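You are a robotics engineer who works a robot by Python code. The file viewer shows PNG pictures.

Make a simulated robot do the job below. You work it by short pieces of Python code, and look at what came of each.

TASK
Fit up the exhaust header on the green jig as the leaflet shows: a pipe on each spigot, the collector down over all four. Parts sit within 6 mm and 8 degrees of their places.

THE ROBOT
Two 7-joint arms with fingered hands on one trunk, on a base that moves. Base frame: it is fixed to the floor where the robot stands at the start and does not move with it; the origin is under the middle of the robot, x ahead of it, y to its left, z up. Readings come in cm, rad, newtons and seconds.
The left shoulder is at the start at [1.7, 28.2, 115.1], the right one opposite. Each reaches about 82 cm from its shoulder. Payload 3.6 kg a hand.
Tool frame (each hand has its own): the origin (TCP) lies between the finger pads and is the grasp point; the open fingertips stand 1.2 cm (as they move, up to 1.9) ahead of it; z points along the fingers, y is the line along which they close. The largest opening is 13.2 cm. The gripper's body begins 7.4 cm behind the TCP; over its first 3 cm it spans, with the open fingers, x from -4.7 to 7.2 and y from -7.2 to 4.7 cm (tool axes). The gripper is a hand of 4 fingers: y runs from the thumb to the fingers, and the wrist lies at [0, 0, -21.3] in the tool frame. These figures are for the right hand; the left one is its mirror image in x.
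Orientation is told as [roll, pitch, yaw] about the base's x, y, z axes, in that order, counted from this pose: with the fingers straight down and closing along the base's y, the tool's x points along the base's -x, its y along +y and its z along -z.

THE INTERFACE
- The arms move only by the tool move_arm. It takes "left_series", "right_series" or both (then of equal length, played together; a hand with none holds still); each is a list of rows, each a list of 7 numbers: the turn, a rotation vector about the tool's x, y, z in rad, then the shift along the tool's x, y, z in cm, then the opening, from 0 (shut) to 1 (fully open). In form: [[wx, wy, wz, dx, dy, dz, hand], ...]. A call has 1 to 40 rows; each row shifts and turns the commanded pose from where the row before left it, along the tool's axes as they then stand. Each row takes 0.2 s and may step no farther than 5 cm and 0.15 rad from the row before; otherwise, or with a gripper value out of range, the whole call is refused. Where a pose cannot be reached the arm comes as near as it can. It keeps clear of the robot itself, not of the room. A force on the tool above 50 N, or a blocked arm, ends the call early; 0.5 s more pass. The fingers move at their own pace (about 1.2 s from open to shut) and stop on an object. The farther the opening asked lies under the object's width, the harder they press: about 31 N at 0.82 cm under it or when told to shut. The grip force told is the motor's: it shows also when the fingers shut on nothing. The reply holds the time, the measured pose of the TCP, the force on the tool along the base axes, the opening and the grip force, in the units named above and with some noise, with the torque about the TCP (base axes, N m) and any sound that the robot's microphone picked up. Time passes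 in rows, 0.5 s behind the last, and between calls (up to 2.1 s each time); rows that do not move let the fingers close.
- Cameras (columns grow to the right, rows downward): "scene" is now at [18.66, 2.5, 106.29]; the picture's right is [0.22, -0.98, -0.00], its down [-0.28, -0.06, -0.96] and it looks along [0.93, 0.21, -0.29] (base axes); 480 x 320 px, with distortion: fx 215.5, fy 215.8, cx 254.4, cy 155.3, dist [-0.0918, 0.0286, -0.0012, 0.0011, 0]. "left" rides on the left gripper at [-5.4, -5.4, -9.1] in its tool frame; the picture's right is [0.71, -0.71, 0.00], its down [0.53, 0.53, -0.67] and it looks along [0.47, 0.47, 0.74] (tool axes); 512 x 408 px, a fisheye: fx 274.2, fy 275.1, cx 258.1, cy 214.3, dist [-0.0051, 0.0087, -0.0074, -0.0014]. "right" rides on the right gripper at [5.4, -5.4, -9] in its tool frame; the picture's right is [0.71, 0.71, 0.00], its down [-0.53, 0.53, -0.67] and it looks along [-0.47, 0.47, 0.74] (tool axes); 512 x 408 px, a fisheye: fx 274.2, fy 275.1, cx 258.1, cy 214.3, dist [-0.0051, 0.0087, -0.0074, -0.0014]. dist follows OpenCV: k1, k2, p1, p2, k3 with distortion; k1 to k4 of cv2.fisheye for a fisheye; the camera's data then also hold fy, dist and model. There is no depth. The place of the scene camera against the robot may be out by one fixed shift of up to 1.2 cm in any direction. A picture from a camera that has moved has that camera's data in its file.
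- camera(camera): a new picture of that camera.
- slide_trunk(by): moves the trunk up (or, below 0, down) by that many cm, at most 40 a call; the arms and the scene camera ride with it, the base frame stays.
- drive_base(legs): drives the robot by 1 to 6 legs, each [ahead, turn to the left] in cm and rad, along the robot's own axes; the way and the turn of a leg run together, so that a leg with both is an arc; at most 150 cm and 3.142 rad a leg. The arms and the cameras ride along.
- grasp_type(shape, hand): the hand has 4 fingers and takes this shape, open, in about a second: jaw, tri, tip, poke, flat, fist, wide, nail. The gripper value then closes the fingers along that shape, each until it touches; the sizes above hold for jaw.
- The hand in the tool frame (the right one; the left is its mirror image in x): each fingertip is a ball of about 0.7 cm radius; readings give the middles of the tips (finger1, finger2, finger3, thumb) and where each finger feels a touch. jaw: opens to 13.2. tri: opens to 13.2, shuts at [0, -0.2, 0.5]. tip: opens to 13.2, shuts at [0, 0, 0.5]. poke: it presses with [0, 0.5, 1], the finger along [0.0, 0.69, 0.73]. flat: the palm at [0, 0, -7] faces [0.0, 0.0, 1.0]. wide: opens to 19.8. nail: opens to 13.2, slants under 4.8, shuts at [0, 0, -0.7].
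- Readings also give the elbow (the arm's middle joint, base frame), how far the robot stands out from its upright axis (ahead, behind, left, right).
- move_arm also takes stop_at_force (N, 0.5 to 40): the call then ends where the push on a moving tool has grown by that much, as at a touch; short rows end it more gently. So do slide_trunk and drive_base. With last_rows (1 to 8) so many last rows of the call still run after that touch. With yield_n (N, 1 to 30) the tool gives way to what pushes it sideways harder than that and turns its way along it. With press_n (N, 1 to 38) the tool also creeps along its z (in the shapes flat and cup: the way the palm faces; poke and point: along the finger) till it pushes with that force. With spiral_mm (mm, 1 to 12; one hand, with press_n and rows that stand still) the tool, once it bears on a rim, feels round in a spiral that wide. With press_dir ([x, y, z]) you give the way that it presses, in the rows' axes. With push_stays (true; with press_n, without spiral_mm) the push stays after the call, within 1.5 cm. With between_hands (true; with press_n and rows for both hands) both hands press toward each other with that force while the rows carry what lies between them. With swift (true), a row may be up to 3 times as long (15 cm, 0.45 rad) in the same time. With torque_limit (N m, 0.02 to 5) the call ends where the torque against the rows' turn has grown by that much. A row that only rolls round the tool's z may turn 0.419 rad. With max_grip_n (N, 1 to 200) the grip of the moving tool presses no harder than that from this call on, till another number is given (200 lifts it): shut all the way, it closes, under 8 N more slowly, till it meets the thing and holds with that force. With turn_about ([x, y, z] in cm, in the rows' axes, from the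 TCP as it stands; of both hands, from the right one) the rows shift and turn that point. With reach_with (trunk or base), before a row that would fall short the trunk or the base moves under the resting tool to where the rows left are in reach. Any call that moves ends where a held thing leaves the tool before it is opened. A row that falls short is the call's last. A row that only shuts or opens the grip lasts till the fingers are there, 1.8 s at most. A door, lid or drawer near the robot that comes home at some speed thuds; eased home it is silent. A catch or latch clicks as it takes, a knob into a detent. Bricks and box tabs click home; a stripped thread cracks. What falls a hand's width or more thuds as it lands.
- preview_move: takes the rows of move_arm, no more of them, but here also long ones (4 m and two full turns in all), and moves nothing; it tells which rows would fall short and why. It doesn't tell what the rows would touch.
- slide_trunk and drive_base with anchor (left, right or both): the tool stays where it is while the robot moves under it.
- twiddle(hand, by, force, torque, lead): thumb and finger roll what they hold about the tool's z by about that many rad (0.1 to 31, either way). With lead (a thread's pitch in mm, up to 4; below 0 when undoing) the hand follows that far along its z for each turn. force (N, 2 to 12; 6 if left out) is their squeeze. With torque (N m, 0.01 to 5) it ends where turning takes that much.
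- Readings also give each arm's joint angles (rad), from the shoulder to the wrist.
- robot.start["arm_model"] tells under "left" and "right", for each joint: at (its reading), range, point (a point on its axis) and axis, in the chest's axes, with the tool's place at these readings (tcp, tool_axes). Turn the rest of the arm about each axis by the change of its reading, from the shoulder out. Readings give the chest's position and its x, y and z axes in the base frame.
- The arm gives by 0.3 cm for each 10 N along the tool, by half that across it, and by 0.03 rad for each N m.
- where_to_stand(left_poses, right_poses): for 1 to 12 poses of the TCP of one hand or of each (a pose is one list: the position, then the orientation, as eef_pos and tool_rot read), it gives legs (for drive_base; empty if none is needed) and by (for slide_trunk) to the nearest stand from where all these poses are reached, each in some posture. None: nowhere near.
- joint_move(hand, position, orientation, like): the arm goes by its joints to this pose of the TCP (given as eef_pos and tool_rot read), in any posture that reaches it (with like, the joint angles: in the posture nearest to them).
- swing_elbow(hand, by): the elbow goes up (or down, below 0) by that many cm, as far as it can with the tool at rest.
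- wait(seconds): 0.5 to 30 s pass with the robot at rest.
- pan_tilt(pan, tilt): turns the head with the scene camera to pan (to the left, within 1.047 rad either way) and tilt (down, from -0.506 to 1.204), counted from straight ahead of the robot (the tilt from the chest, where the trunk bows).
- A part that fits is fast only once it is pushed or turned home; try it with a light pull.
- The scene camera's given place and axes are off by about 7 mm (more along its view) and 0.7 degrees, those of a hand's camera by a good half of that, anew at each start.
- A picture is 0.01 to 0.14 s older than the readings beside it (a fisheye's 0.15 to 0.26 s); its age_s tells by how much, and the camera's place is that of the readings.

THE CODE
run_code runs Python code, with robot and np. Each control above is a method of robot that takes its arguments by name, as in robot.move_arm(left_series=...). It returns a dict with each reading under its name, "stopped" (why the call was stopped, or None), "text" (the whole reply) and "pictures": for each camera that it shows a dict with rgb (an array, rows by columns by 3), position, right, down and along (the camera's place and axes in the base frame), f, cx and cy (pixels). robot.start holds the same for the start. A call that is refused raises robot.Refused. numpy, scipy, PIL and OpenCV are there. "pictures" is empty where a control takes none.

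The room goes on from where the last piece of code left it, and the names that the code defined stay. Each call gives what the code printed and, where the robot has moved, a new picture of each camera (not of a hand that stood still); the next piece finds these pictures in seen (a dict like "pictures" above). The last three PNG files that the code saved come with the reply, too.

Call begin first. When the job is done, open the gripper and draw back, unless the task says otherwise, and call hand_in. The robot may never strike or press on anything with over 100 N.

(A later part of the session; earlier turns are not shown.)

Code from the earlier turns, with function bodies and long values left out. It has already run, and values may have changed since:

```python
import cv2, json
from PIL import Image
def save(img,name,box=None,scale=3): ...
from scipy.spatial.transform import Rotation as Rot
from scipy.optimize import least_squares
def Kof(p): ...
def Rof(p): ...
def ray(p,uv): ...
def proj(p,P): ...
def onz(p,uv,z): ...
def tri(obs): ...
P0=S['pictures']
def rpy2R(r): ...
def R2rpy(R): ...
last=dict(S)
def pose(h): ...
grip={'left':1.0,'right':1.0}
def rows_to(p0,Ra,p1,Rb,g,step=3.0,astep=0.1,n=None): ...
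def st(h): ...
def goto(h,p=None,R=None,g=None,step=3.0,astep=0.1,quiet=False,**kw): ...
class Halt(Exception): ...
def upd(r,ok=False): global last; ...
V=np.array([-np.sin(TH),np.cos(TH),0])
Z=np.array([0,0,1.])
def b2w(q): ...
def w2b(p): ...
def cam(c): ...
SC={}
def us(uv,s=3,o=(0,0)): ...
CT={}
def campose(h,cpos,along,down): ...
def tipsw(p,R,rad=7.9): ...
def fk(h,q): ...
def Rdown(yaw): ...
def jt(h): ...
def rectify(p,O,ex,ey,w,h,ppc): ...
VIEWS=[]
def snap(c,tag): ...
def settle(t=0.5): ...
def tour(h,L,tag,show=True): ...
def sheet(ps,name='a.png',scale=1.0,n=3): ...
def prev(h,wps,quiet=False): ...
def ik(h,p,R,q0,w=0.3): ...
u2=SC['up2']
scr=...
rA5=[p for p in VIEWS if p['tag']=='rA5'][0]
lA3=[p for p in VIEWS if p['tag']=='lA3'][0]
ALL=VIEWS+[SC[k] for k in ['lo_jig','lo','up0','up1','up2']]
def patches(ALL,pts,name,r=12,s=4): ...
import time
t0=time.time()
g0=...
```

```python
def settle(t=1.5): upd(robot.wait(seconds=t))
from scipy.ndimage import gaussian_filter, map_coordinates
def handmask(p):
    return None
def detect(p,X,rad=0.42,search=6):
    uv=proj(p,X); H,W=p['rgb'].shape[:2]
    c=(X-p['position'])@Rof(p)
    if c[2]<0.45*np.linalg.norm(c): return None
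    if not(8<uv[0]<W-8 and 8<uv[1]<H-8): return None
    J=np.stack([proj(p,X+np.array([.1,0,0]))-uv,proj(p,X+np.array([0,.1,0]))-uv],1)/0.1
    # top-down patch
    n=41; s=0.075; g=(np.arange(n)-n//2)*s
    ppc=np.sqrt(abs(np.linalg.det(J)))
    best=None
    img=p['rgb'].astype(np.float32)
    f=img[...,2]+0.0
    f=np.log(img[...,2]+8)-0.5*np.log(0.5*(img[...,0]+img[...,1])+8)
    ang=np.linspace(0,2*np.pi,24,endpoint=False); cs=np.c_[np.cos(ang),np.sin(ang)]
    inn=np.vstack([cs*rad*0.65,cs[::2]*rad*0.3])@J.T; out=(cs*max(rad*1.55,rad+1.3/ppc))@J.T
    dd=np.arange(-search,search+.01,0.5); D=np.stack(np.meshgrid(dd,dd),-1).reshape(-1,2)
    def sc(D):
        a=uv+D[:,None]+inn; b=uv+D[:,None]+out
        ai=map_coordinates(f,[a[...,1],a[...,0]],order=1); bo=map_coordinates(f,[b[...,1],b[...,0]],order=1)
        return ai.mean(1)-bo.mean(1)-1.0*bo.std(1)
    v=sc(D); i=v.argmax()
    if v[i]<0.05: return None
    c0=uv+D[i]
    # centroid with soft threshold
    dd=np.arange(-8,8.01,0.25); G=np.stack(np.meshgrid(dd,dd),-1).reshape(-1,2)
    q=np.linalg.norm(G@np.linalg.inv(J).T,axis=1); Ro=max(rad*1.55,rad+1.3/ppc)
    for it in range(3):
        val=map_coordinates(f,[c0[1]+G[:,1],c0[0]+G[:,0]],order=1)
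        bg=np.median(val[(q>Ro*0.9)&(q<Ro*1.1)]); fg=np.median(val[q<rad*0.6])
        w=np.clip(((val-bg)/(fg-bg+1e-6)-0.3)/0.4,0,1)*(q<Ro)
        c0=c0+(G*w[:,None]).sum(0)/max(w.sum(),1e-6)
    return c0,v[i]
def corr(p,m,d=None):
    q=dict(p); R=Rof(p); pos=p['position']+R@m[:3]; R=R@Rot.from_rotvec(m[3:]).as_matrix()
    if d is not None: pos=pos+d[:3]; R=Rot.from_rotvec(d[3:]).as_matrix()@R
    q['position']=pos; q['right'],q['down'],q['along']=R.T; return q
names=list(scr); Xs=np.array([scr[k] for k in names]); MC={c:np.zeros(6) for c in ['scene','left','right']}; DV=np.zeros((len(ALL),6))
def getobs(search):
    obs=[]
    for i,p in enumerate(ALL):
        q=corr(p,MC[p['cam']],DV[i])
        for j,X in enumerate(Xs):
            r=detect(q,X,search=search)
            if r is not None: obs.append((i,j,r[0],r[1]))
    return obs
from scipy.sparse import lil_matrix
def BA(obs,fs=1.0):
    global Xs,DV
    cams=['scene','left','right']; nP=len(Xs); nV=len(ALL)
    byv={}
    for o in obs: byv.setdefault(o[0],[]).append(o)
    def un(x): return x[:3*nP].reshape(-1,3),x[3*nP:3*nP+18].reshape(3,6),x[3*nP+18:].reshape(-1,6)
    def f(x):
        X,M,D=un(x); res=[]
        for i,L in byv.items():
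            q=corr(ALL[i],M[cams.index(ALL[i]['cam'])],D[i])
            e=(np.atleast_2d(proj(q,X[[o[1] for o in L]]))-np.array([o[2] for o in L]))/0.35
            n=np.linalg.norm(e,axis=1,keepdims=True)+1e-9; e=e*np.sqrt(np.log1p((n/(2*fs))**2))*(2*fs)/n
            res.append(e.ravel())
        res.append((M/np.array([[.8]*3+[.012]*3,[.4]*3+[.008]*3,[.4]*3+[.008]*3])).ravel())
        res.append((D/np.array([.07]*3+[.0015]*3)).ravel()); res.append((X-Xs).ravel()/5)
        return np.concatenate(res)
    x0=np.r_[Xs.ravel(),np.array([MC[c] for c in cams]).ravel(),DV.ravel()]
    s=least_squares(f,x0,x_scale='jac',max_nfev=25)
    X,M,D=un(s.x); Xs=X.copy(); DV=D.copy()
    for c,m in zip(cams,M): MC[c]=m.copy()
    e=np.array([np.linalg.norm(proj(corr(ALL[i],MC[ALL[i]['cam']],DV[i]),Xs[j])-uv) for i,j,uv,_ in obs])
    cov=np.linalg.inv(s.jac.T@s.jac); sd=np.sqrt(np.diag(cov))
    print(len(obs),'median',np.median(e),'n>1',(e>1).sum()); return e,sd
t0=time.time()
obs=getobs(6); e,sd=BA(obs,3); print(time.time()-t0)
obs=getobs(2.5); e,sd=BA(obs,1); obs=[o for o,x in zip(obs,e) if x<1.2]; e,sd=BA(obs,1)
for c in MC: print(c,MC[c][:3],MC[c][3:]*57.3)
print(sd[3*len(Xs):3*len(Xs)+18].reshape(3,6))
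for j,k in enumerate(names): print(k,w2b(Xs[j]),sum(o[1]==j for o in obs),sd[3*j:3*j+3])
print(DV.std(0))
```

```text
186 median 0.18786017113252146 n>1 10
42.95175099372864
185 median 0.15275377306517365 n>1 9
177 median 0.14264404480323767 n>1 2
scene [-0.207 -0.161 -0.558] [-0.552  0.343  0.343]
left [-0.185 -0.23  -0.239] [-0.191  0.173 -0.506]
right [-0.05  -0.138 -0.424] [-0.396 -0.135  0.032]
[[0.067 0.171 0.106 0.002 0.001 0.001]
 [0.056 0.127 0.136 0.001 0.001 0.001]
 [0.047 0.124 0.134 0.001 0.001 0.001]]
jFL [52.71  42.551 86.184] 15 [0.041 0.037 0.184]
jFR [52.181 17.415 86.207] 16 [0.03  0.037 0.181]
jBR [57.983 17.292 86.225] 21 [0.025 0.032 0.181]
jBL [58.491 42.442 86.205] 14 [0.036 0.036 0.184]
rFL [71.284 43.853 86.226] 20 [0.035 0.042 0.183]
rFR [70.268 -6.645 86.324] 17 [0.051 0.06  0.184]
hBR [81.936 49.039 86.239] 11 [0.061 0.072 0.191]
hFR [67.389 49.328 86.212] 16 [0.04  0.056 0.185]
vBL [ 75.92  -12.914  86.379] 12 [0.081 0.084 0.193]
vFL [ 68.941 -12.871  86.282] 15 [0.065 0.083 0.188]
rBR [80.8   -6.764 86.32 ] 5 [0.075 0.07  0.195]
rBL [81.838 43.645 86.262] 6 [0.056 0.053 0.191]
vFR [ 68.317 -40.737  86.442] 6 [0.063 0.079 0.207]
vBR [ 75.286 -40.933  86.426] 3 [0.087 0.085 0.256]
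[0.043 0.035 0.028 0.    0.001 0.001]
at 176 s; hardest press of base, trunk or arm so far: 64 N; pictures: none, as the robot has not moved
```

```python
CV={p['tag']:corr(p,MC[p['cam']],DV[i]) for i,p in enumerate(ALL)}
print(list(CV))
def zoom(p,X,half=4.0,n=480,up=Z,curves=(),pts=()):
    # virtual pinhole view centred on X, half-width in cm at X
    a=np.array(X)-p['position']; D=np.linalg.norm(a); a=a/D
    r=np.cross(a,up); r/=np.linalg.norm(r); d=np.cross(a,r)
    g=(np.arange(n)-(n-1)/2)/(n/2)*half; A,Bq=np.meshgrid(g,g)
    P=X+A[...,None]*r+Bq[...,None]*d
    uv=proj(p,P.reshape(-1,3)).reshape(n,n,2).astype(np.float32)
    im=cv2.remap(p['rgb'],uv[...,0],uv[...,1],cv2.INTER_CUBIC)
    def pr(Q):
        c=np.atleast_2d(Q)-p['position']; t=D/(c@a); return np.c_[(c@r)*t,(c@d)*t]/half*(n/2)+(n-1)/2
    for Q,col in curves:
        for q in pr(Q): cv2.circle(im,(int(round(q[0]*8)),int(round(q[1]*8))),8,col,-1,cv2.LINE_AA,3)
    cv2.putText(im,p.get('tag',''),(4,16),0,0.55,(255,255,0),1)
    return im
def grid(ims,name='a.png',n=3):
    ims=list(ims)
    while len(ims)%n: ims.append(np.zeros_like(ims[0]))
    Image.fromarray(np.vstack([np.hstack(ims[i:i+n]) for i in range(0,len(ims),n)])).save(name)
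JC=Xs[:4].mean(0); JV=((Xs[0]+Xs[3])-(Xs[1]+Xs[2])); JV[2]=0; JV/=np.linalg.norm(JV); JU=np.cross(JV,Z); print(w2b(JC),np.arctan2(JU[1],JU[0]))
sp0=JC+JV*(-2.95)+Z*2.5
grid([zoom(CV[t],sp0) for t in ['lo','lo_jig','rB2','lB0','lB1','lB2']])
grid([zoom(CV[t],b2w(x),half=3) for t,x in [('lA2',[76.3,21.4,104.5]),('rA4',[76.3,21.4,104.5]),('rA5',[79.8,5,104.5]),('lB0',[76.3,42,87.5]),('lo',[76.3,24.4,87.5]),('rB5',[76.3,24.4,87.5])]],'b.png')
```

```text
['coll0', 'coll1', 'coll2', 's0', 'rA0', 'rA1', 'rA2', 'rA3', 'rA4', 'rA5', 'rB1', 'rB2', 'rB3', 'rB4', 'rB5', 'lA1', 'lA2', 'lA3', 'lA4', 'lA5', 'lB0', 'lB1', 'lB2', 'lo_jig', 'lo', 'up0', 'up1', 'up2']
[55.341 29.925 86.205] 0.2333763249674753
at 176 s; hardest press of base, trunk or arm so far: 64 N; pictures: a.png, b.png
```

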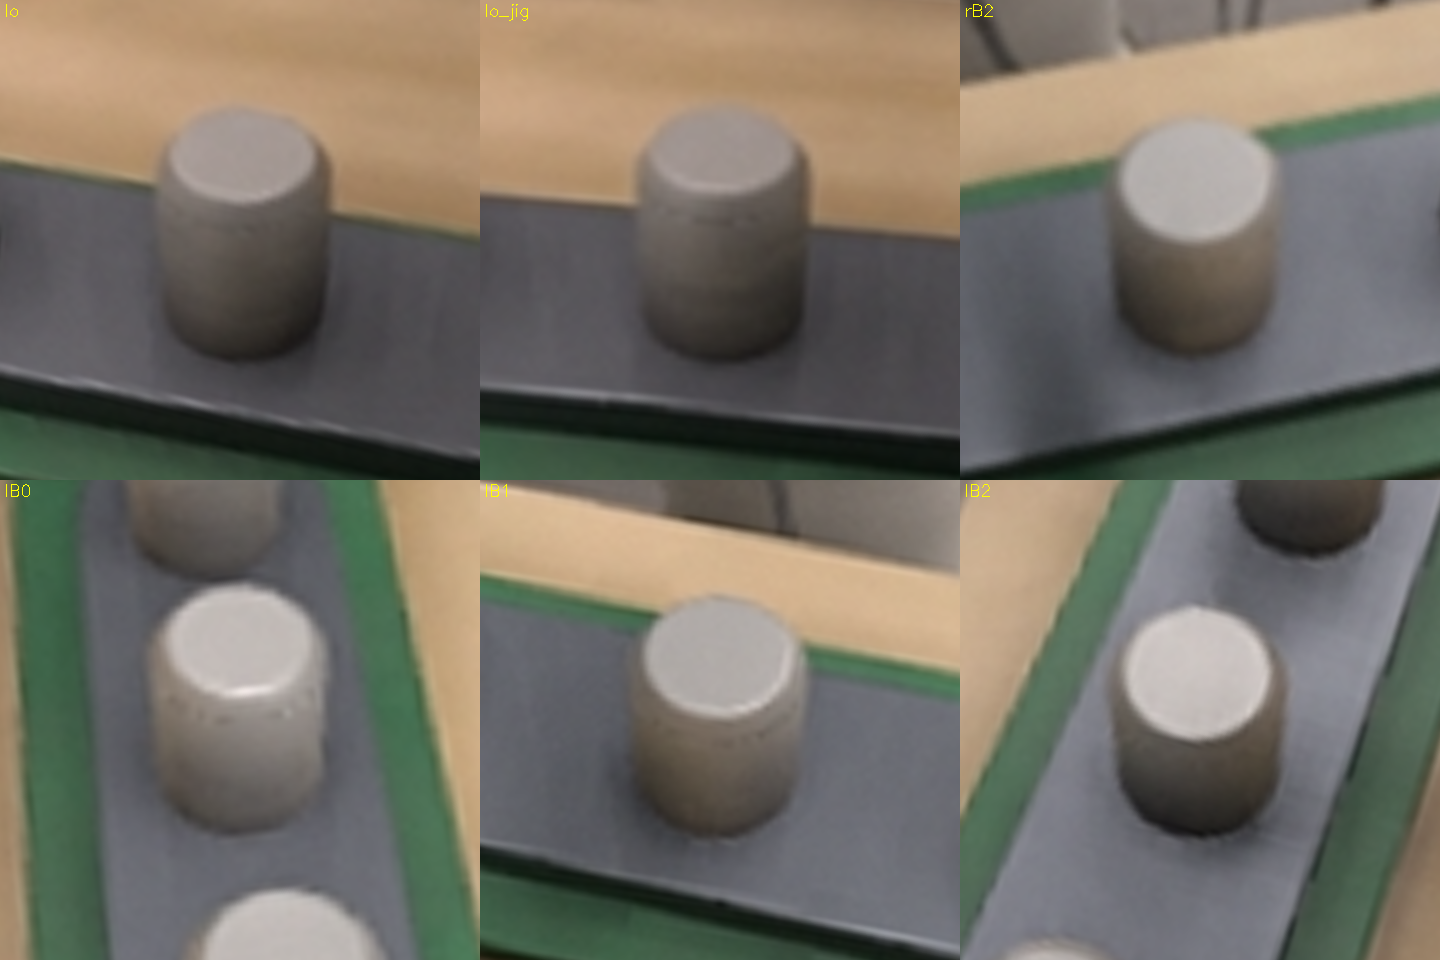

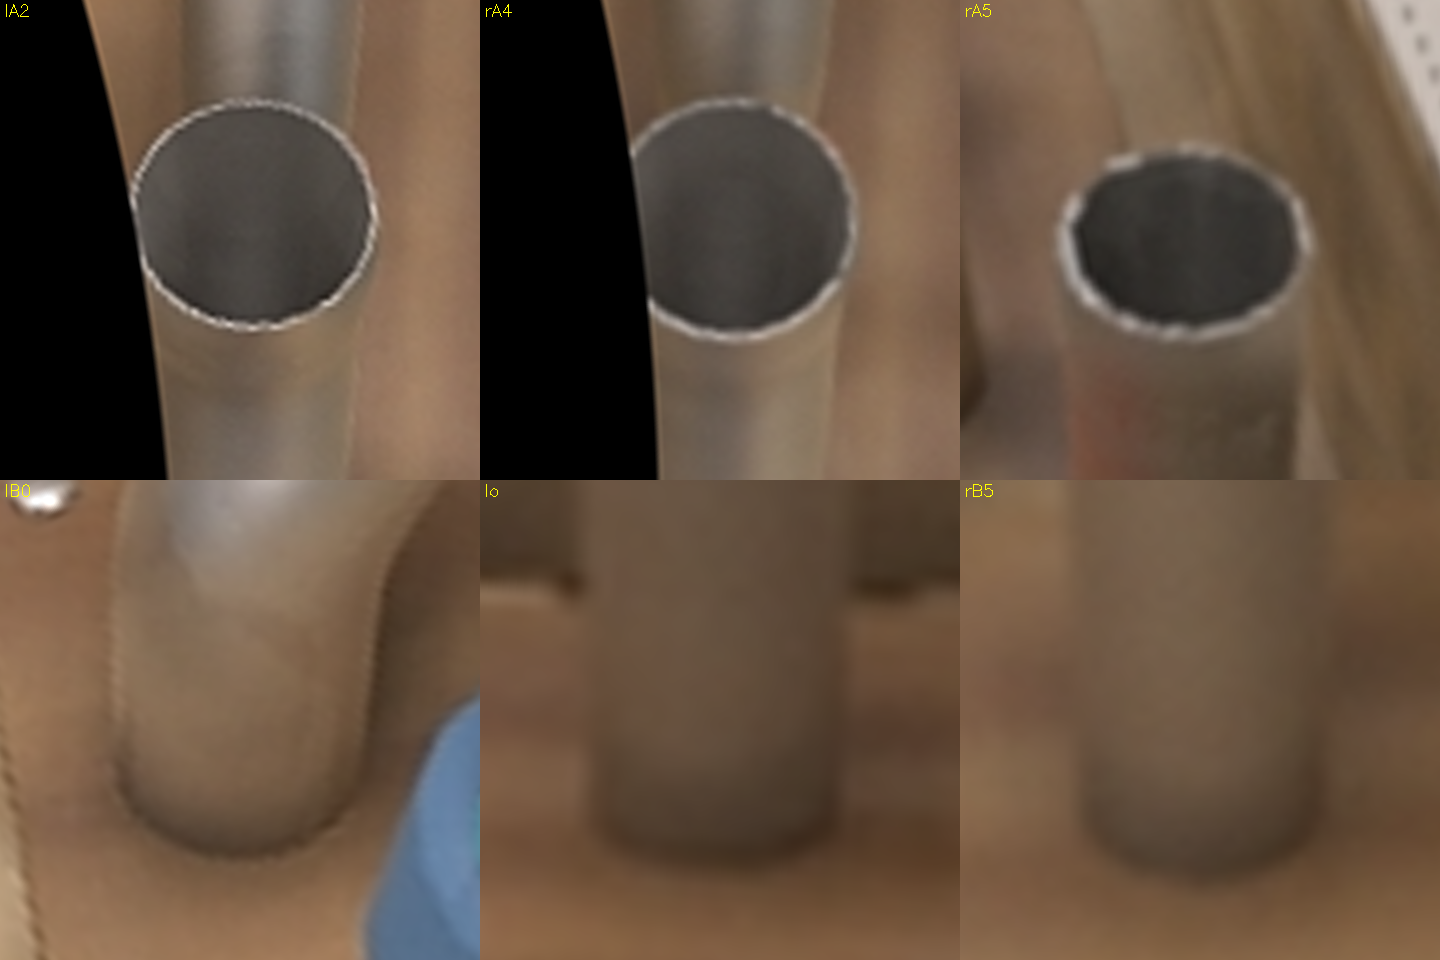

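```python
mk=np.zeros((408,512),np.uint8)
cv2.fillPoly(mk,[np.array([(88,95),(112,73),(148,80),(146,200),(168,255),(192,255),(206,350),(320,345),(330,258),(362,255),(384,175),(374,85),(400,74),(432,90),(456,200),(436,345),(440,408),(90,408),(95,330),(68,200)])],1)
yy,xx=np.mgrid[:408,:512]; vig=np.hypot(xx-258,yy-214)>280
MASK_OPEN=(mk>0)|vig
def valid(p,uv):
    H,W=p['rgb'].shape[:2]; ok=(uv[:,0]>4)&(uv[:,0]<W-5)&(uv[:,1]>4)&(uv[:,1]<H-5)
    m=p.get('mask',MASK_OPEN if p['model']=='fisheye' else None)
    if m is not None:
        ok&=~m[np.clip(uv[:,1].astype(int),0,H-1),np.clip(uv[:,0].astype(int),0,W-1)]
    return ok
def basis(ax):
    ax=np.array(ax,float); ax/=np.linalg.norm(ax); e1=np.cross(V,ax); e1/=np.linalg.norm(e1); return e1,np.cross(ax,e1),ax
def circ(c,r,ax=Z,n=36,p=None,part=None):
    e1,e2,ax=basis(ax)
    if part is None: a=np.linspace(0,2*np.pi,n,endpoint=False)
    else:
        d=p['position']-c; a0=np.arctan2(d@e2,d@e1)+(np.pi if part<0 else 0); a=a0+np.linspace(-abs(part),abs(part),n)
    return c+r*(np.cos(a)[:,None]*e1+np.sin(a)[:,None]*e2), -np.sin(a)[:,None]*e1+np.cos(a)[:,None]*e2
def sil(C,T,r,p):
    # silhouettes of a tube with centre line C, tangents T
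    d=p['position']-C; d=d-T*(d*T).sum(1)[:,None]; D=np.linalg.norm(d,axis=1)[:,None]; d=d/D; s=np.cross(T,d)
    k=r/D; return np.vstack([C+r*(k*d+np.sqrt(1-k*k)*s),C+r*(k*d-np.sqrt(1-k*k)*s)]),np.vstack([T,-T])
def cyl(c0,c1,r,p,n=10):
    C=c0+np.linspace(0,1,n)[:,None]*(c1-c0); T=np.tile((c1-c0)/np.linalg.norm(c1-c0),(n,1)); return sil(C,T,r,p)
def search(p,P,T,kind,rng):
    uv=proj(p,P); t=proj(p,P+0.02*T)-uv; t/=np.linalg.norm(t,axis=1)[:,None]+1e-12; nr=np.c_[-t[:,1],t[:,0]]
    ok=valid(p,uv)&(((P-p['position'])@p['along'])>1)
    if 'lg' not in p: p['lg']=np.sqrt(p['rgb'].astype(np.float32)+4)
    s=np.arange(-rng-1.5,rng+1.501,0.25); prof=0
    for o in (-1,0,1):
        g=uv[:,None]+s[None,:,None]*nr[:,None]+o*t[:,None]
        prof=prof+np.stack([map_coordinates(p['lg'][...,c],[g[...,1],g[...,0]],order=1,mode='nearest') for c in range(3)],-1)/3
    from scipy.ndimage import gaussian_filter1d as g1
    if kind=='edge': resp=np.linalg.norm(g1(prof,2.0,axis=1,order=1),axis=2)*4
    else: resp=-g1(prof.mean(2),2.5,axis=1,order=2)*16
    resp=resp[:,6:-6]; s=s[6:-6]; i=(resp*np.exp(-0.5*(s/(1.5*rng))**2)).argmax(1); ar=np.arange(len(i))
    ok&=(i>0)&(i<len(s)-1); i=np.clip(i,1,len(s)-2)
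    a,b,c=resp[ar,i-1],resp[ar,i],resp[ar,i+1]; off=s[i]+0.25*np.clip(0.5*(a-c)/(a-2*b+c-1e-9),-1,1)
    w=np.clip(b/0.6,0,1)*ok*(b>0.12)
    return uv+off[:,None]*nr,nr,w
def efit(x0,model,views,rngs=(3,2,1.5),prior=None,verbose=True):
    x=np.array(x0,float)
    for rng in rngs:
        data=[[search(p,P,T,k,rng) for P,T,k in model(x,p)] for p in views]
        def f(x):
            res=[]
            for p,dd in zip(views,data):
                for (P,T,k),(uv,nr,w) in zip(model(x,p),dd): res.append(np.nan_to_num(((proj(p,P)-uv)*nr).sum(1))*w)
            if prior is not None: res.append(prior(x))
            return np.concatenate(res)
        s=least_squares(f,x,loss='cauchy',f_scale=0.35,diff_step=None,max_nfev=30); x=s.x
    nz=np.abs(s.fun)>0
    sd=np.sqrt(np.diag(np.linalg.pinv(s.jac.T@s.jac)))*0.5
    if verbose: print('n',nz.sum(),'med',np.round(np.median(np.abs(s.fun[nz])),3))
    return x,sd
def spig(x,p):
    out=[]; c=np.array([x[0],x[1],0]); dv=np.array([-np.sin(x[2]),np.cos(x[2]),0])
    for k in (1.5,0.5,-0.5,-1.5):
        b=c+dv*k*x[3]
        out.append(circ(b+Z*x[4],x[6],n=24)+('edge',))
        out.append(cyl(b+Z*(x[5]+0.3),b+Z*(x[4]-0.7),x[7],p,6)+('edge',))
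        out.append(circ(b+Z*x[5],x[7],n=10,p=p,part=1.2)+('edge',))
    return out
jv=[CV[t] for t in ['lo','lo_jig','up0','s0','rA4','rB1','rB2','rB3','rB4','rB5','lA2','lA5','lB0','lB1','lB2']]
xs,sd=efit([JC[0],JC[1],0.2334,6.0,89.9,86.9,1.15,1.38],spig,jv); print(xs,sd,w2b([xs[0],xs[1],0]))
def cur(model,x,p,col=(255,0,0)): return [(P,col) for P,T,k in model(x,p)]
grid([zoom(CV[t],sp0,curves=cur(spig,xs,CV[t])) for t in ['lo','s0','rB2','lB0','lB1','rB1']])
```

```text
n 2644 med 0.196
[46.068 42.842  0.233  5.987 90.574 87.21   1.162  1.409] [0.003 0.003 0.    0.002 0.005 0.01  0.003 0.003] [55.356 29.892  0.   ]
at 176 s; hardest press of base, trunk or arm so far: 64 N; pictures: a.png
```

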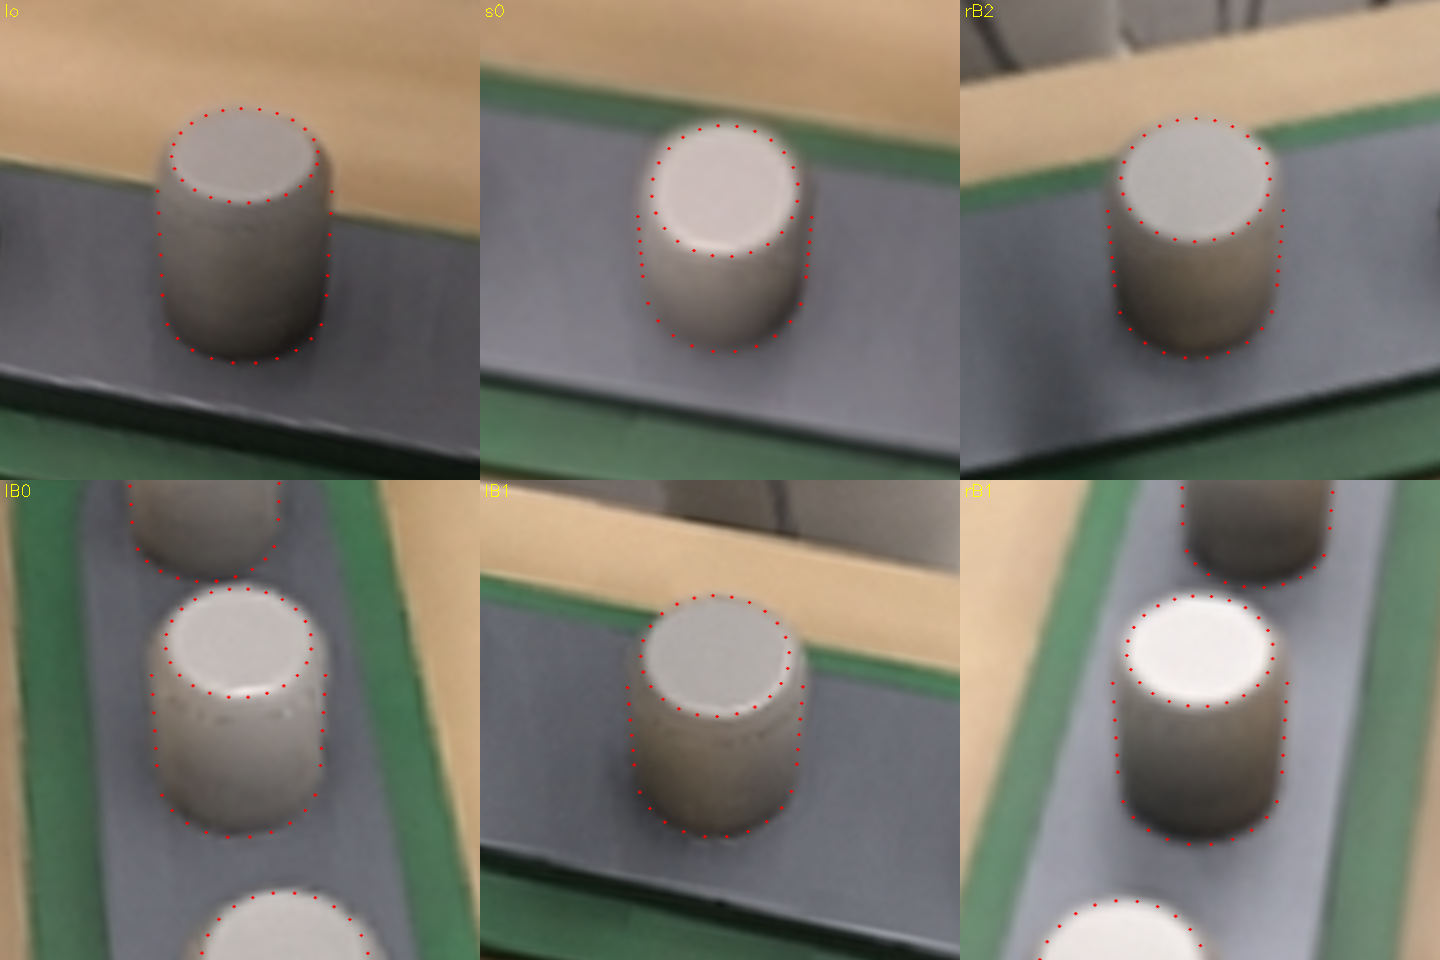

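```python
JA=xs[2]; JU=np.array([np.cos(JA),np.sin(JA),0]); JV=np.cross(Z,JU); JC=np.array([xs[0],xs[1],0]); ZS=xs[4]; ZF=xs[5]
SP=[JC+JV*k*6.0 for k in (1.5,0.5,-0.5,-1.5)]
def j2w(q): return JC+q[0]*JU+q[1]*JV+q[2]*Z
def w2j(p): d=np.array(p)-JC; return np.stack([d@JU,d@JV,d@Z],-1)
tv={0:['rA0','rA1','rA2','lA1','lA3','lA4','up2','s0'],1:['rA1','rA3','rA4','rA5','lA2','lA3','lA4','lA5','up2','s0'],2:['rA0','rA1','rA2','rA3','rA4','rA5','lA2','lA4','lA5','up2','s0'],3:['rA0','rA2','rA3','rA5','lA5','up2','s0']}
t0s=[[80.3,32.1,104.9],[76.4,21.4,105],[76.2,13,105],[79.7,4.9,105]]
def rim(x,p): return [circ(x[:3],x[3],n=32)+('ridge',)]
TOP=[];ims=[]
for k in range(4):
    vs=[CV[t] for t in tv[k]]
    x,sd=efit(np.r_[b2w(t0s[k]),1.5],rim,vs,rngs=(6,4,2,1.5)); TOP.append(x); print(w2b(x[:3]),x[3],sd)
    ims+=[zoom(p,x[:3],half=2.5,n=240,curves=cur(rim,x,p)) for p in vs[:6]]
grid(ims,n=6)
```

```text
n 238 med 0.3
[ 80.213  31.986 104.894] 1.5274044969740326 [0.016 0.012 0.016 0.008]
n 303 med 0.276
[ 76.148  21.365 105.291] 1.5001663256106303 [0.011 0.009 0.012 0.006]
n 288 med 0.235
[ 75.976  12.872 105.285] 1.4843228663341965 [0.01  0.009 0.01  0.006]
n 180 med 0.328
[ 79.657   4.702 104.843] 1.5768233021471074 [0.03  0.02  0.022 0.014]
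at 176 s; hardest press of base, trunk or arm so far: 64 N; pictures: a.png
```

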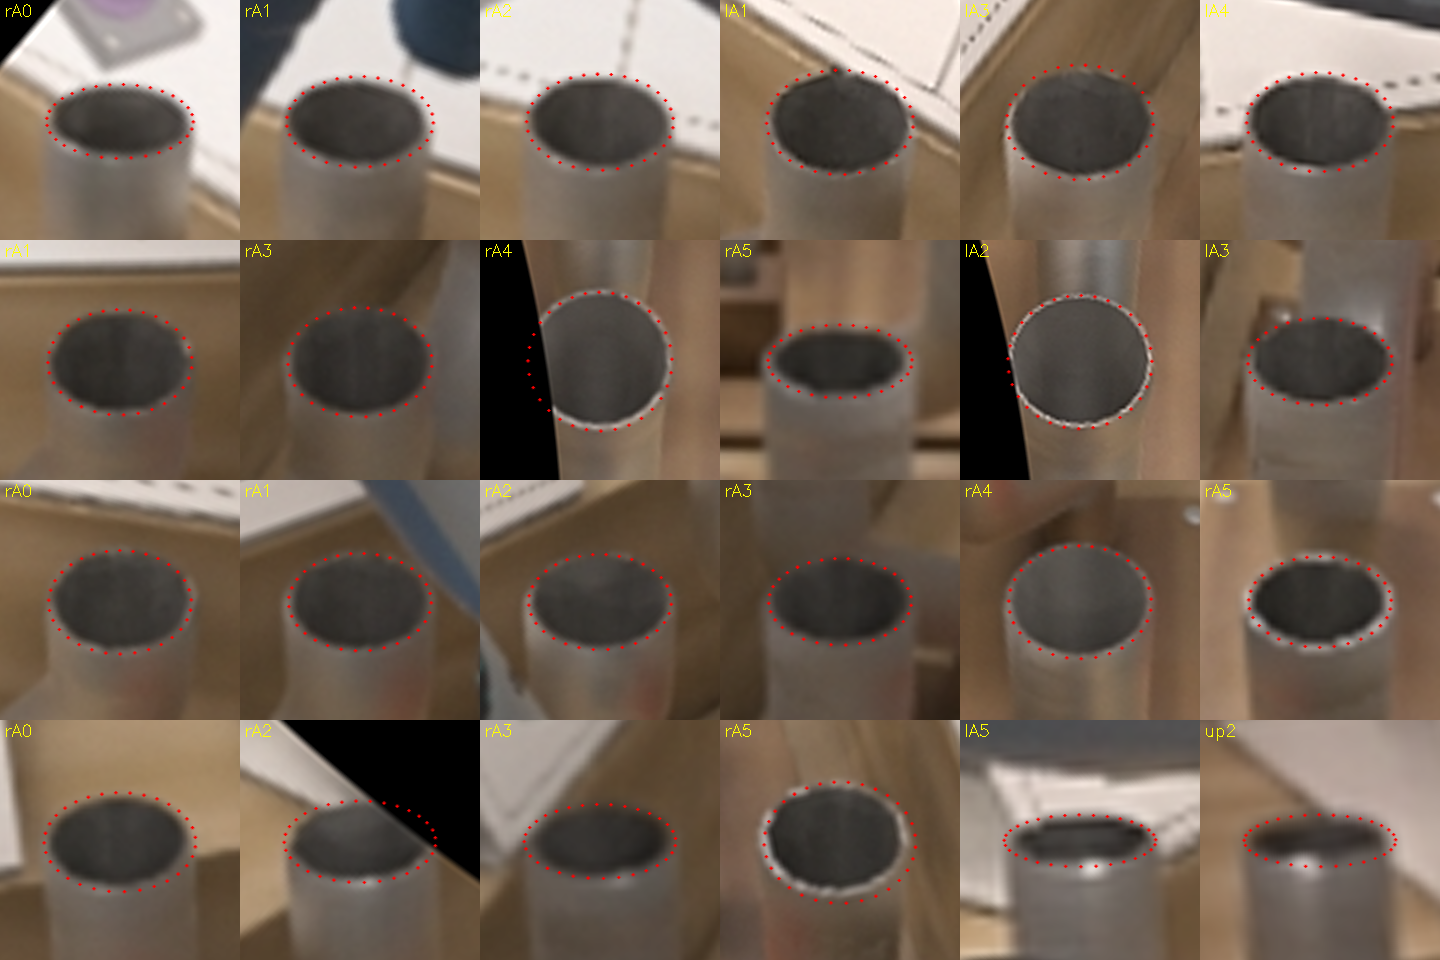

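```python
def centre(D,H,L1,L2,Rb,n=(6,4,6,4,3)):
    # planar S shape in (s,z); L1,L2 are the heights of the corner points from either end
    dz=H-L1-L2; phi=np.arctan2(D,dz); t=Rb*np.tan(phi/2); C=[];T=[]
    for z in np.linspace(0.5,L1-t,n[0]): C.append((0,z));T.append((0,1))
    for a in np.linspace(0,phi,n[1]+2)[1:-1]: C.append((Rb-Rb*np.cos(a),L1-t+Rb*np.sin(a)));T.append((np.sin(a),np.cos(a)))
    Ld=np.hypot(D,dz)
    for l in np.linspace(t,Ld-t,n[2]): C.append((l*np.sin(phi),L1+l*np.cos(phi)));T.append((np.sin(phi),np.cos(phi)))
    for a in np.linspace(phi,0,n[3]+2)[1:-1]: C.append((D-Rb+Rb*np.cos(a),H-L2+t-Rb*np.sin(a)));T.append((np.sin(a),np.cos(a)))
    for z in np.linspace(H-L2+t,H-0.4,n[4]): C.append((D,z));T.append((0,1))
    C=np.array(C);T=np.array(T); return np.c_[C[:,0],0*C[:,0],C[:,1]],np.c_[T[:,0],0*T[:,0],T[:,1]]
def pR(x): return Rot.from_rotvec([x[4],x[5],0]).as_matrix()@Rot.from_rotvec([0,0,x[3]]).as_matrix()
def pipe_curves(b,R,sh,p,top=True,bottom=True,n=(6,4,6,4,3)):
    D,H,L1,L2,Rb,r,ri=sh
    C,T=centre(D,H,L1,L2,Rb,n); out=[sil(b+C@R.T,T@R.T,r,p)+('edge',)]
    if top: out.append(circ(b+R@np.array([D,0,H]),ri,R[:,2],n=20)+('edge',))
    if bottom: out.append(circ(b,r,R[:,2],n=12,p=p,part=1.3)+('edge',))
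    return out
def pipem(x,p): return pipe_curves(x[:3],pR(x),x[6:13],p)
b0s=[[76.6,42.1,86.3],[75.9,24.4,86.3],[75.8,16,86.3],[75.6,-5.2,86.3]]
pv={0:['rA0','rA2','lA1','lA3','lA4','lB0','rB4','up2','s0','lo'],1:['rA1','rA3','rA2','rB5','lA3','lA4','lA5','up2','s0','lo'],2:['rA0','rA1','rA5','rB5','rA4','lA5','lA4','up2','s0','lo'],3:['rA0','rA2','rA5','lA5','up2','s0','lo','up0']}
PF=[];ims=[]
for k in range(4):
    b=b2w(b0s[k]); d=TOP[k][:3]-b; psi=np.arctan2(d[1],d[0]); outer=k in(0,3); th=0.045 if outer else 0.0
    x0=np.r_[b+Z*th*1.5,psi,-np.sin(psi)*th,np.cos(psi)*th,9.75 if outer else 3.1,19,5 if outer else 11,3.5,4,1.55,1.42]
    vs=[CV[t] for t in pv[k]]
    x,sd=efit(x0,pipem,vs,rngs=(4,3,2,1.5),prior=lambda x:(x[6:]-x0[6:])*0.3); PF.append(x)
    print(k,w2b(x[:3]),'psi',np.degrees(x[3]-JA),'tilt',np.degrees(x[4:6]),np.degrees(np.hypot(*x[4:6])),x[6:],'\n   sd',sd,'top',w2b(x[:3]+pR(x)@np.array([x[6],0,x[7]])))
    ims+=[zoom(p,(x[:3]+TOP[k][:3])/2,half=12,n=400,curves=cur(pipem,x,p)) for p in [vs[0],vs[2],vs[3],CV['lo']]]
grid(ims[:8],n=4); grid(ims[8:],'b.png',n=4)
```

```text
n 682 med 0.193
0 [76.555 41.981 86.325] psi -69.85242466145688 tilt [2.068 2.139] 2.9748128199823523 [ 9.683 19.064  5.29   5.388  4.566  1.596  1.415] 
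   sd [0.017 0.014 0.028 0.009 0.006 0.006 0.097 0.062 0.061 0.067 0.254 0.006 0.009] top [ 80.21   31.99  104.873]
n 713 med 0.177
1 [76.203 24.416 86.274] psi -88.83235377441329 tilt [-0.169 -0.298] 0.34206955081993967 [ 3.12  19.031 11.211  3.512  4.274  1.599  1.383] 
   sd [0.026 0.015 0.034 0.013 0.003 0.003 0.054 0.038 0.092 0.082 0.45  0.006 0.009] top [ 76.12   21.375 105.318]
n 628 med 0.18
2 [76.033 15.938 86.309] psi -89.58621295217881 tilt [-0.193 -0.098] 0.21650170135736319 [ 3.13  18.974 11.134  3.414  4.391  1.593  1.367] 
   sd [0.022 0.018 0.028 0.011 0.004 0.003 0.063 0.033 0.094 0.077 0.496 0.006 0.011] top [ 75.975  12.878 105.295]
n 564 med 0.189
3 [75.592 -5.097 86.367] psi 70.77803635015592 tilt [-2.562  1.125] 2.798385546109426 [ 9.782 19.031  5.235  5.265  4.2    1.586  1.369] 
   sd [0.019 0.022 0.028 0.007 0.007 0.005 0.125 0.076 0.087 0.099 0.381 0.008 0.011] top [ 79.572   4.791 104.92 ]
at 176 s; hardest press of base, trunk or arm so far: 64 N; pictures: a.png, b.png
```

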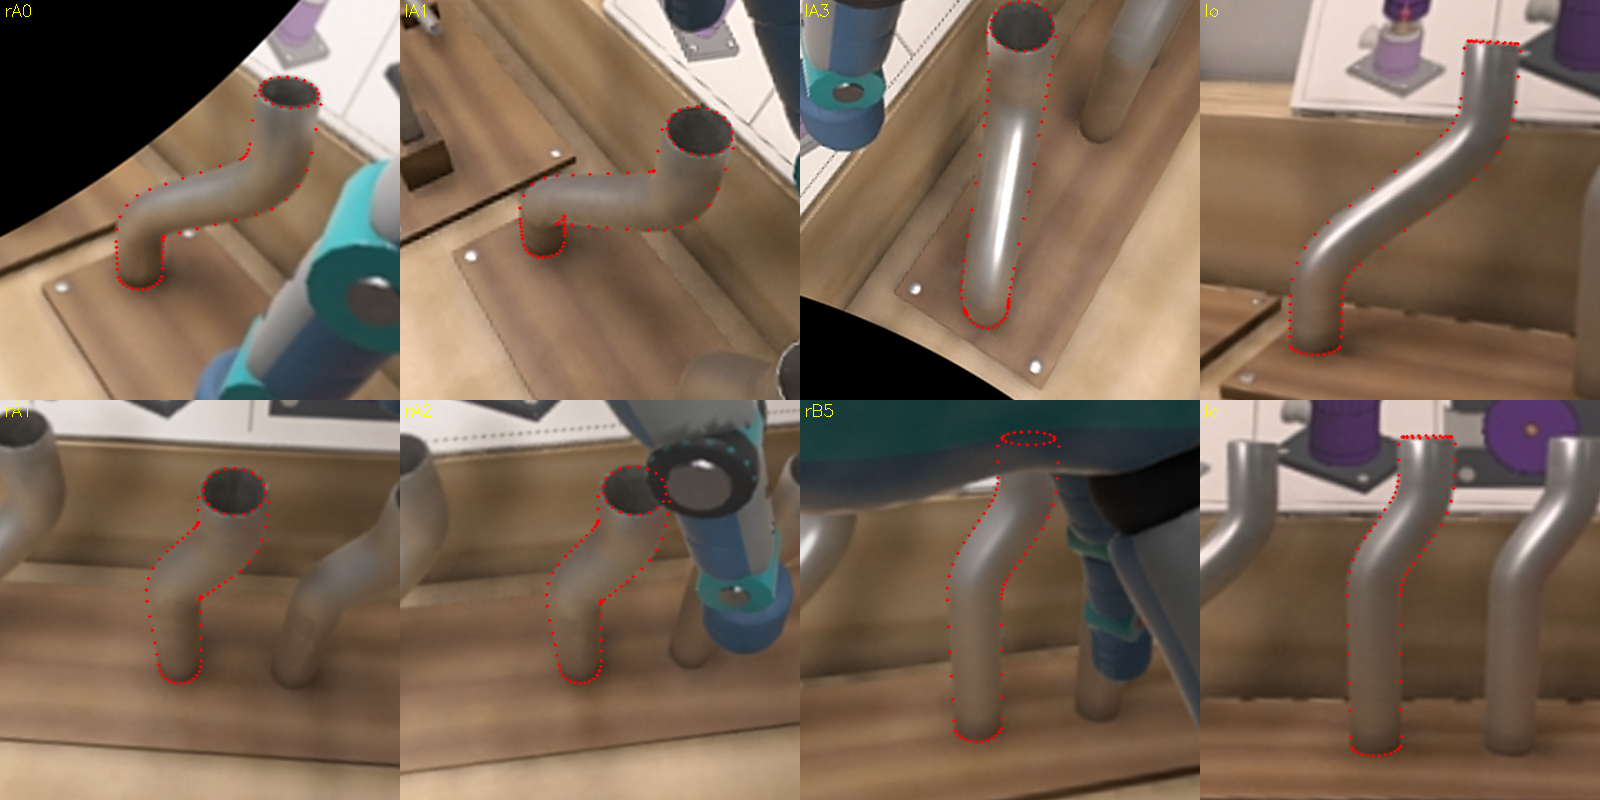

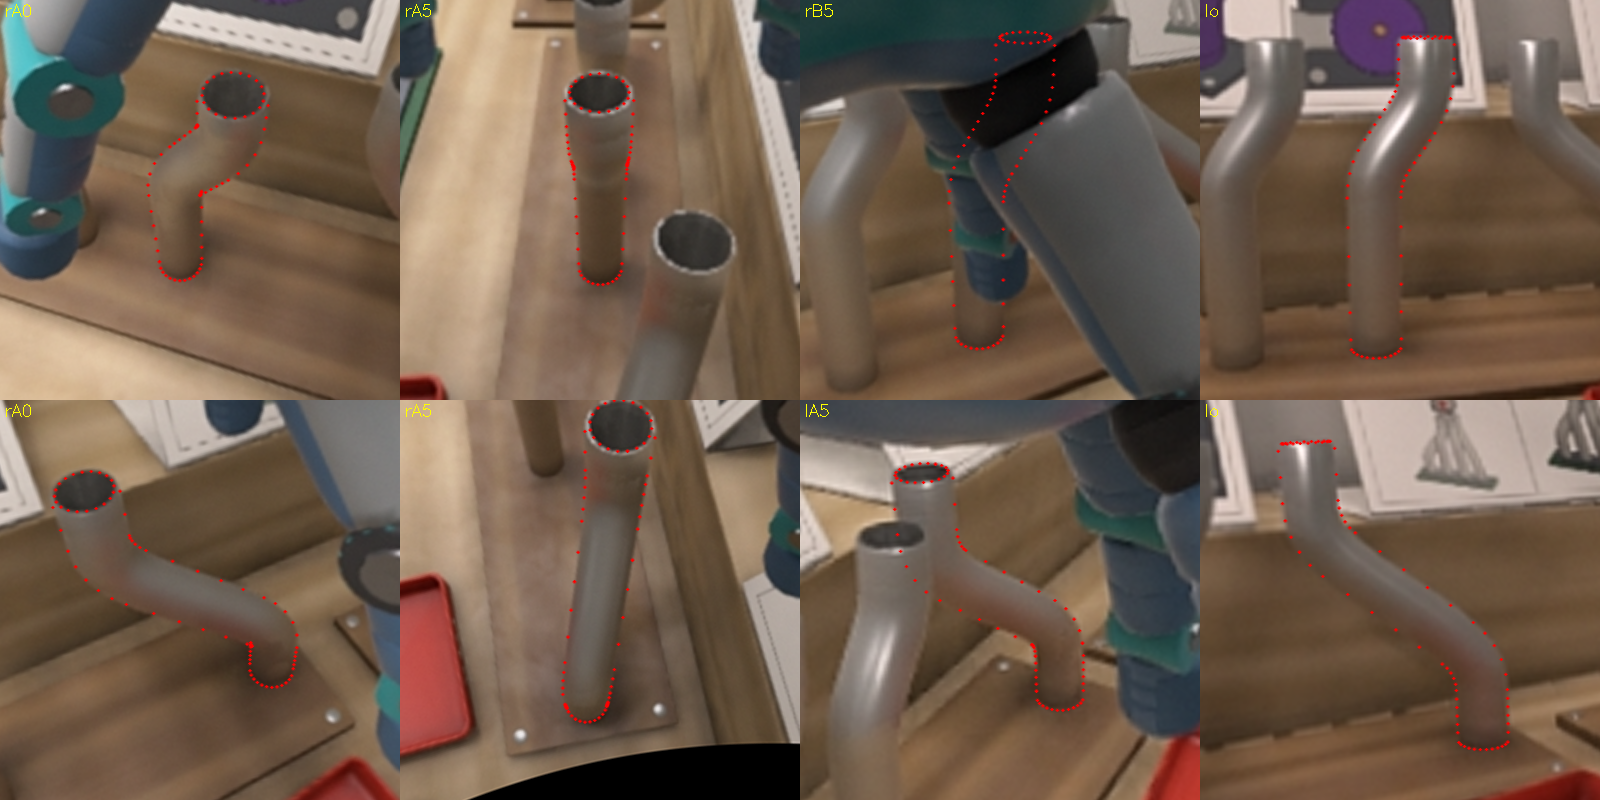

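```python
def rel(h,d=(0,0,0),w=(0,0,0),about=None,g=None,step=1.0,astep=0.05,hold=0,ok=False,**kw):
    p0,Ra=pose(h); Rw=Rot.from_rotvec(np.array(w,float)).as_matrix()
    c=p0 if about is None else np.array(about,float)
    if g is not None: grip[h]=g
    p1=c+Rw@(p0-c)+np.array(d,float)
    n=max(1,int(np.ceil(max(np.linalg.norm(p1-p0)/step,np.linalg.norm(w)/astep)-1e-6))); rows=[]; pa,Rc=p0,Ra
    for i in range(1,n+1):
        Ri=Rot.from_rotvec(np.array(w,float)*i/n).as_matrix(); pb=c+Ri@(p0-c)+np.array(d,float)*i/n
        rows+=rows_to(pa,Rc,pb,Ri@Ra,grip[h],n=1); pa,Rc=pb,Ri@Ra
    rows+=[[0,0,0,0,0,0,grip[h]]]*hold
    return upd(robot.move_arm(**{h+'_series':rows},**kw),ok=ok)
def setg(h,wcm,**kw):
    grip[h]=float(np.clip(wcm/13.2,0,1)); return upd(robot.move_arm(**{h+'_series':[[0,0,0,0,0,0,grip[h]]]},**kw))
r=setg('left',3.2); print(r['text'])
upd(robot.pan_tilt(pan=1.047,tilt=0.2)); a=cam('scene'); save(a['rgb'],'a.png',scale=3)
```

```text
time: 178.8
left_eef_pos: [41.5, 62.45, 117.97]
left_tool_rot: [0.0, 0.0, 1.75]
left_force: [0.2, 0.5, 0.3]
left_mean force: [-0.02, 0.01, -0.01]
left_moment: [-0.03, 0.02, 0.0]
left_grip_width: 3.06
left_grasp_force: 0.0
left_shape: jaw
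left_fingertips: [[-2.0, -0.03, 0.47], [0.02, 2.0, 0.42], [1.95, 0.0, 0.49], [0.02, -2.26, 0.56]]
left_joint angles: [2.215, 1.276, -2.169, 2.344, -1.234, 1.023, 1.096]
left_elbow: [24.18, 80.67, 153.73]
right_eef_pos: [56.31, 6.27, 120.1]
right_tool_rot: [-0.007, 0.0, -1.747]
right_force: [0.1, 0.5, -0.6]
right_mean force: [0.02, -0.1, 0.09]
right_moment: [-0.02, -0.02, -0.01]
right_grip_width: 13.2
right_grasp_force: 0.0
right_shape: jaw
right_fingertips: [[7.19, 0.03, 0.51], [0.02, 7.23, 0.53], [-7.23, 0.0, 0.53], [-0.07, -7.3, 0.49]]
right_joint angles: [1.51, 1.621, -1.319, 2.346, -1.29, 1.459, -1.663]
right_elbow: [46.06, -20.71, 144.05]
left joints allow a turn about the tool's z of: [4.189, -2.094]
trunk travel left (down, up): [-61.0, 6.6]
robot x, y, heading: [16.93, 29.51, 0.27]
stands out: [40.6, 25.4, 55.2, 63.1]
chest position: [17.25, 29.4, 133.21]
chest axes: [[0.9639, 0.2663, -0.0018], [-0.2663, 0.9639, 0.0], [0.0017, 0.0005, 1.0]]
head pan, tilt: [0.0, 0.801]
hardest press of base, trunk or arm so far: 64 N
stops so far: 2
at 181 s; hardest press of base, trunk or arm so far: 64 N; pictures: scene, left, a.png
```

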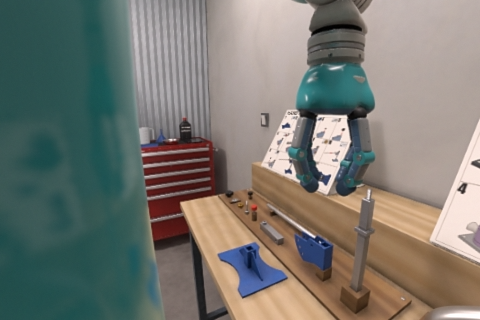

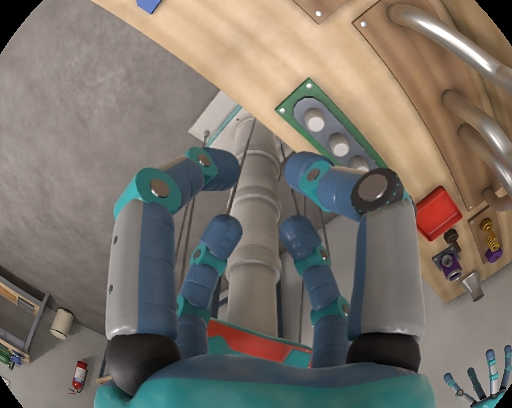

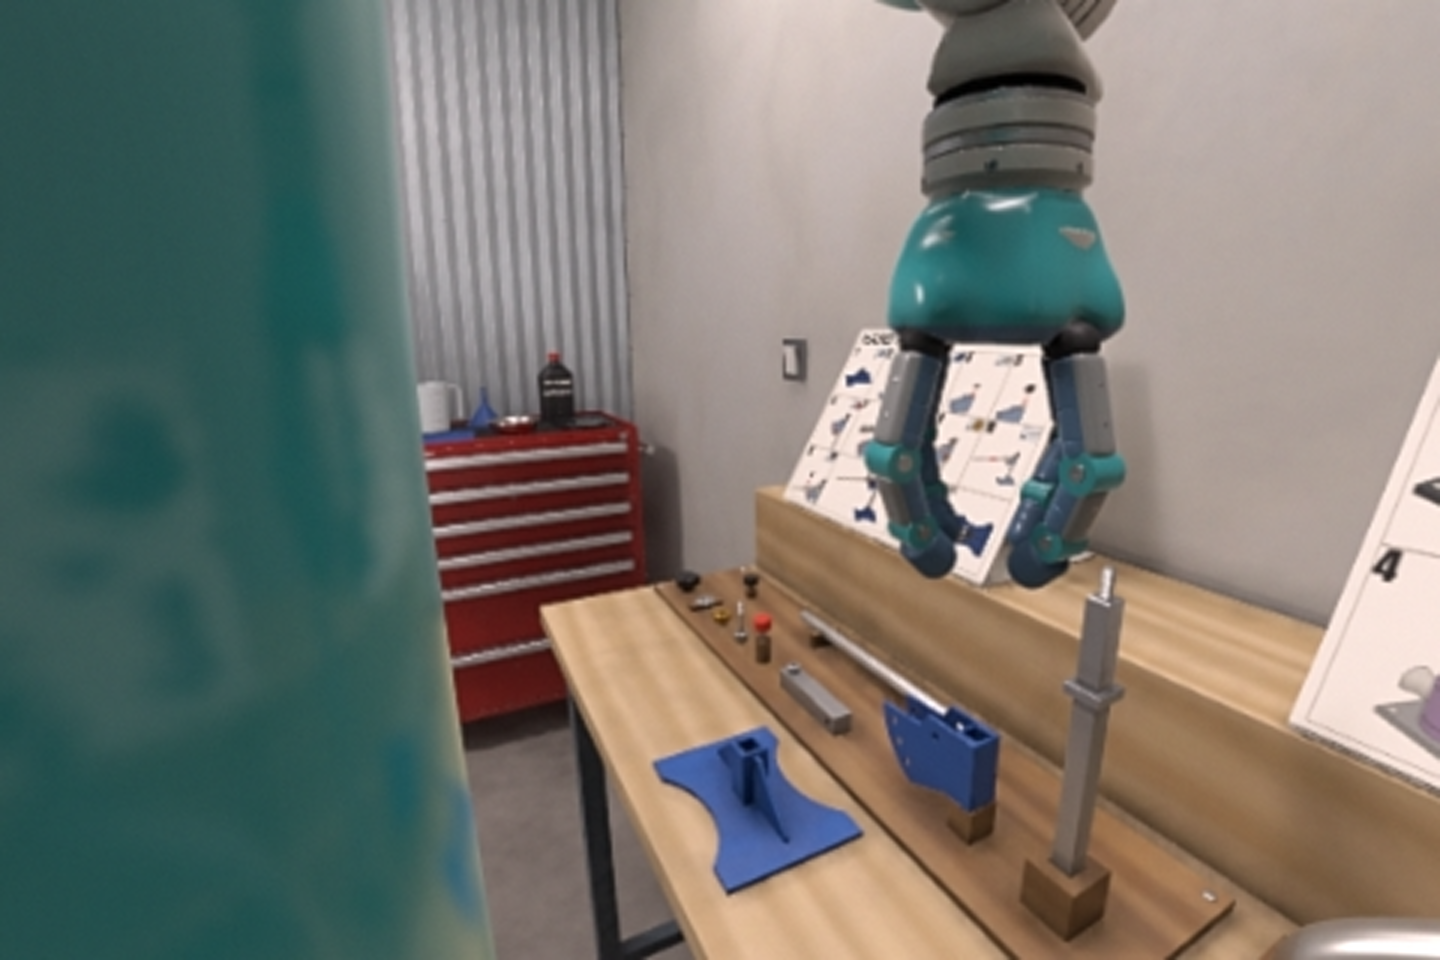

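```python
upd(robot.pan_tilt(pan=0.1,tilt=0.75))
SH={0:np.array([9.7,19.0,5.25,5.3,4.4,1.6,1.40]),1:np.array([3.1,19.0,11.2,3.45,4.3,1.6,1.40])}; SH[3]=SH[0]; SH[2]=SH[1]
def Rz(a): return Rot.from_rotvec([0,0,a]).as_matrix()
def Rj(yaw): return rpy2R([0,0,JA+yaw])
def ptop(b,R,k): return b+R@np.array([SH[k][0],0,SH[k][1]])
PB={k:(PF[k][:3].copy(),pR(PF[k])) for k in range(4)}
PT={k:PF[k][:3]+pR(PF[k])@np.array([PF[k][6],0,PF[k][7]]) for k in range(4)}
psiF={0:np.radians(-48.2),1:np.radians(-23.5),2:np.radians(23.5),3:np.radians(48.2)}
G0=Rz(JA+psiF[0]).T@Rj(np.radians(-45))
Rg=PB[0][1]@G0; ax=PB[0][1][:,2]; pg=PT[0]-1.3*ax
print(w2b(pg),R2rpy(Rg))
setg('left',7)
wps=[(b2w([66,38,117]),Rdown(0.0)),(pg+ax*10,Rg),(pg+ax*4,Rg)]
r=prev('left',wps+[(pg,Rg)]); assert 'short' not in r['text']
for p,R in wps: goto('left',p,R); jt('left')
settle()
def csnap(c,tag=''):
    p=snap(c,tag); q=corr(p,MC[c]); return q
a=csnap('left','pre1')
def rimfit(p,c0,ax=Z,r=1.42):
    m=lambda x,p:[circ(c0+np.array([x[0],x[1],0]),x[2],ax,n=32)+('edge',)]
    x,sd=efit([0,0,r],m,[p],rngs=(5,3,1.5),prior=lambda x:np.array([(x[2]-r)*20])); return c0+np.array([x[0],x[1],0]),x[2]
a['mask']=vig
c,rr=rimfit(a,PT[0],ax); print(c-PT[0],rr)
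tp,Rt=pose('left'); print('rim in tool',Rt.T@(c-tp))
grid([zoom(a,PT[0],half=4,curves=[(circ(PT[0],1.42,ax)[0],(255,0,0)),(circ(c,rr,ax)[0],(0,255,0))])],n=1)
```

```text
[ 80.175  32.048 103.574] [-0.008  0.051 -0.93 ]
every row is in reach
left pos [54.5, 53.3, 117.09] rot [-0.001, -0.001, 0.251] F [-0.4, 0.1, -0.3] M [-0.05, -0.03, -0.02] w 6.95 gf 0.2 t 186.8
  err [ 0.166 -0.065  0.09 ] 0.0033
left q [1.95, 0.836, -1.824, 1.845, -1.171, 1.154, -0.368] elbow(b) [ 53.733  62.039 149.19 ] tcp(b) [ 66.144  37.895 117.09 ]
left pos [69.63, 50.91, 113.56] rot [-0.013, 0.056, -0.924] F [0.2, -0.2, 0.5] M [-0.03, 0.0, 0.02] w 6.95 gf 0.1 t 189.8
  err [-0.293  0.105 -0.001] 0.0093
left q [1.717, 0.323, -1.658, 0.833, -1.208, 1.447, -1.97] elbow(b) [ 58.54   48.837 138.94 ] tcp(b) [ 80.188  31.78  113.56 ]
left pos [69.86, 50.93, 107.53] rot [-0.004, 0.054, -0.932] F [-0.2, -0.4, 0.7] M [-0.03, 0.01, 0.0] w 6.95 gf 0.0 t 190.8
  err [ 0.161 -0.091 -0.039] 0.0055
left q [1.623, 0.272, -1.688, 0.792, -1.257, 1.358, -1.984] elbow(b) [ 58.922  48.397 135.39 ] tcp(b) [ 80.416  31.742 107.53 ]
n 33 med 0.118
[ 0.007 -0.079  0.   ] 1.402417473944252
rim in tool [ 0.101 -0.145  2.698]
at 192 s; hardest press of base, trunk or arm so far: 64 N; pictures: scene, left, a.png
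```

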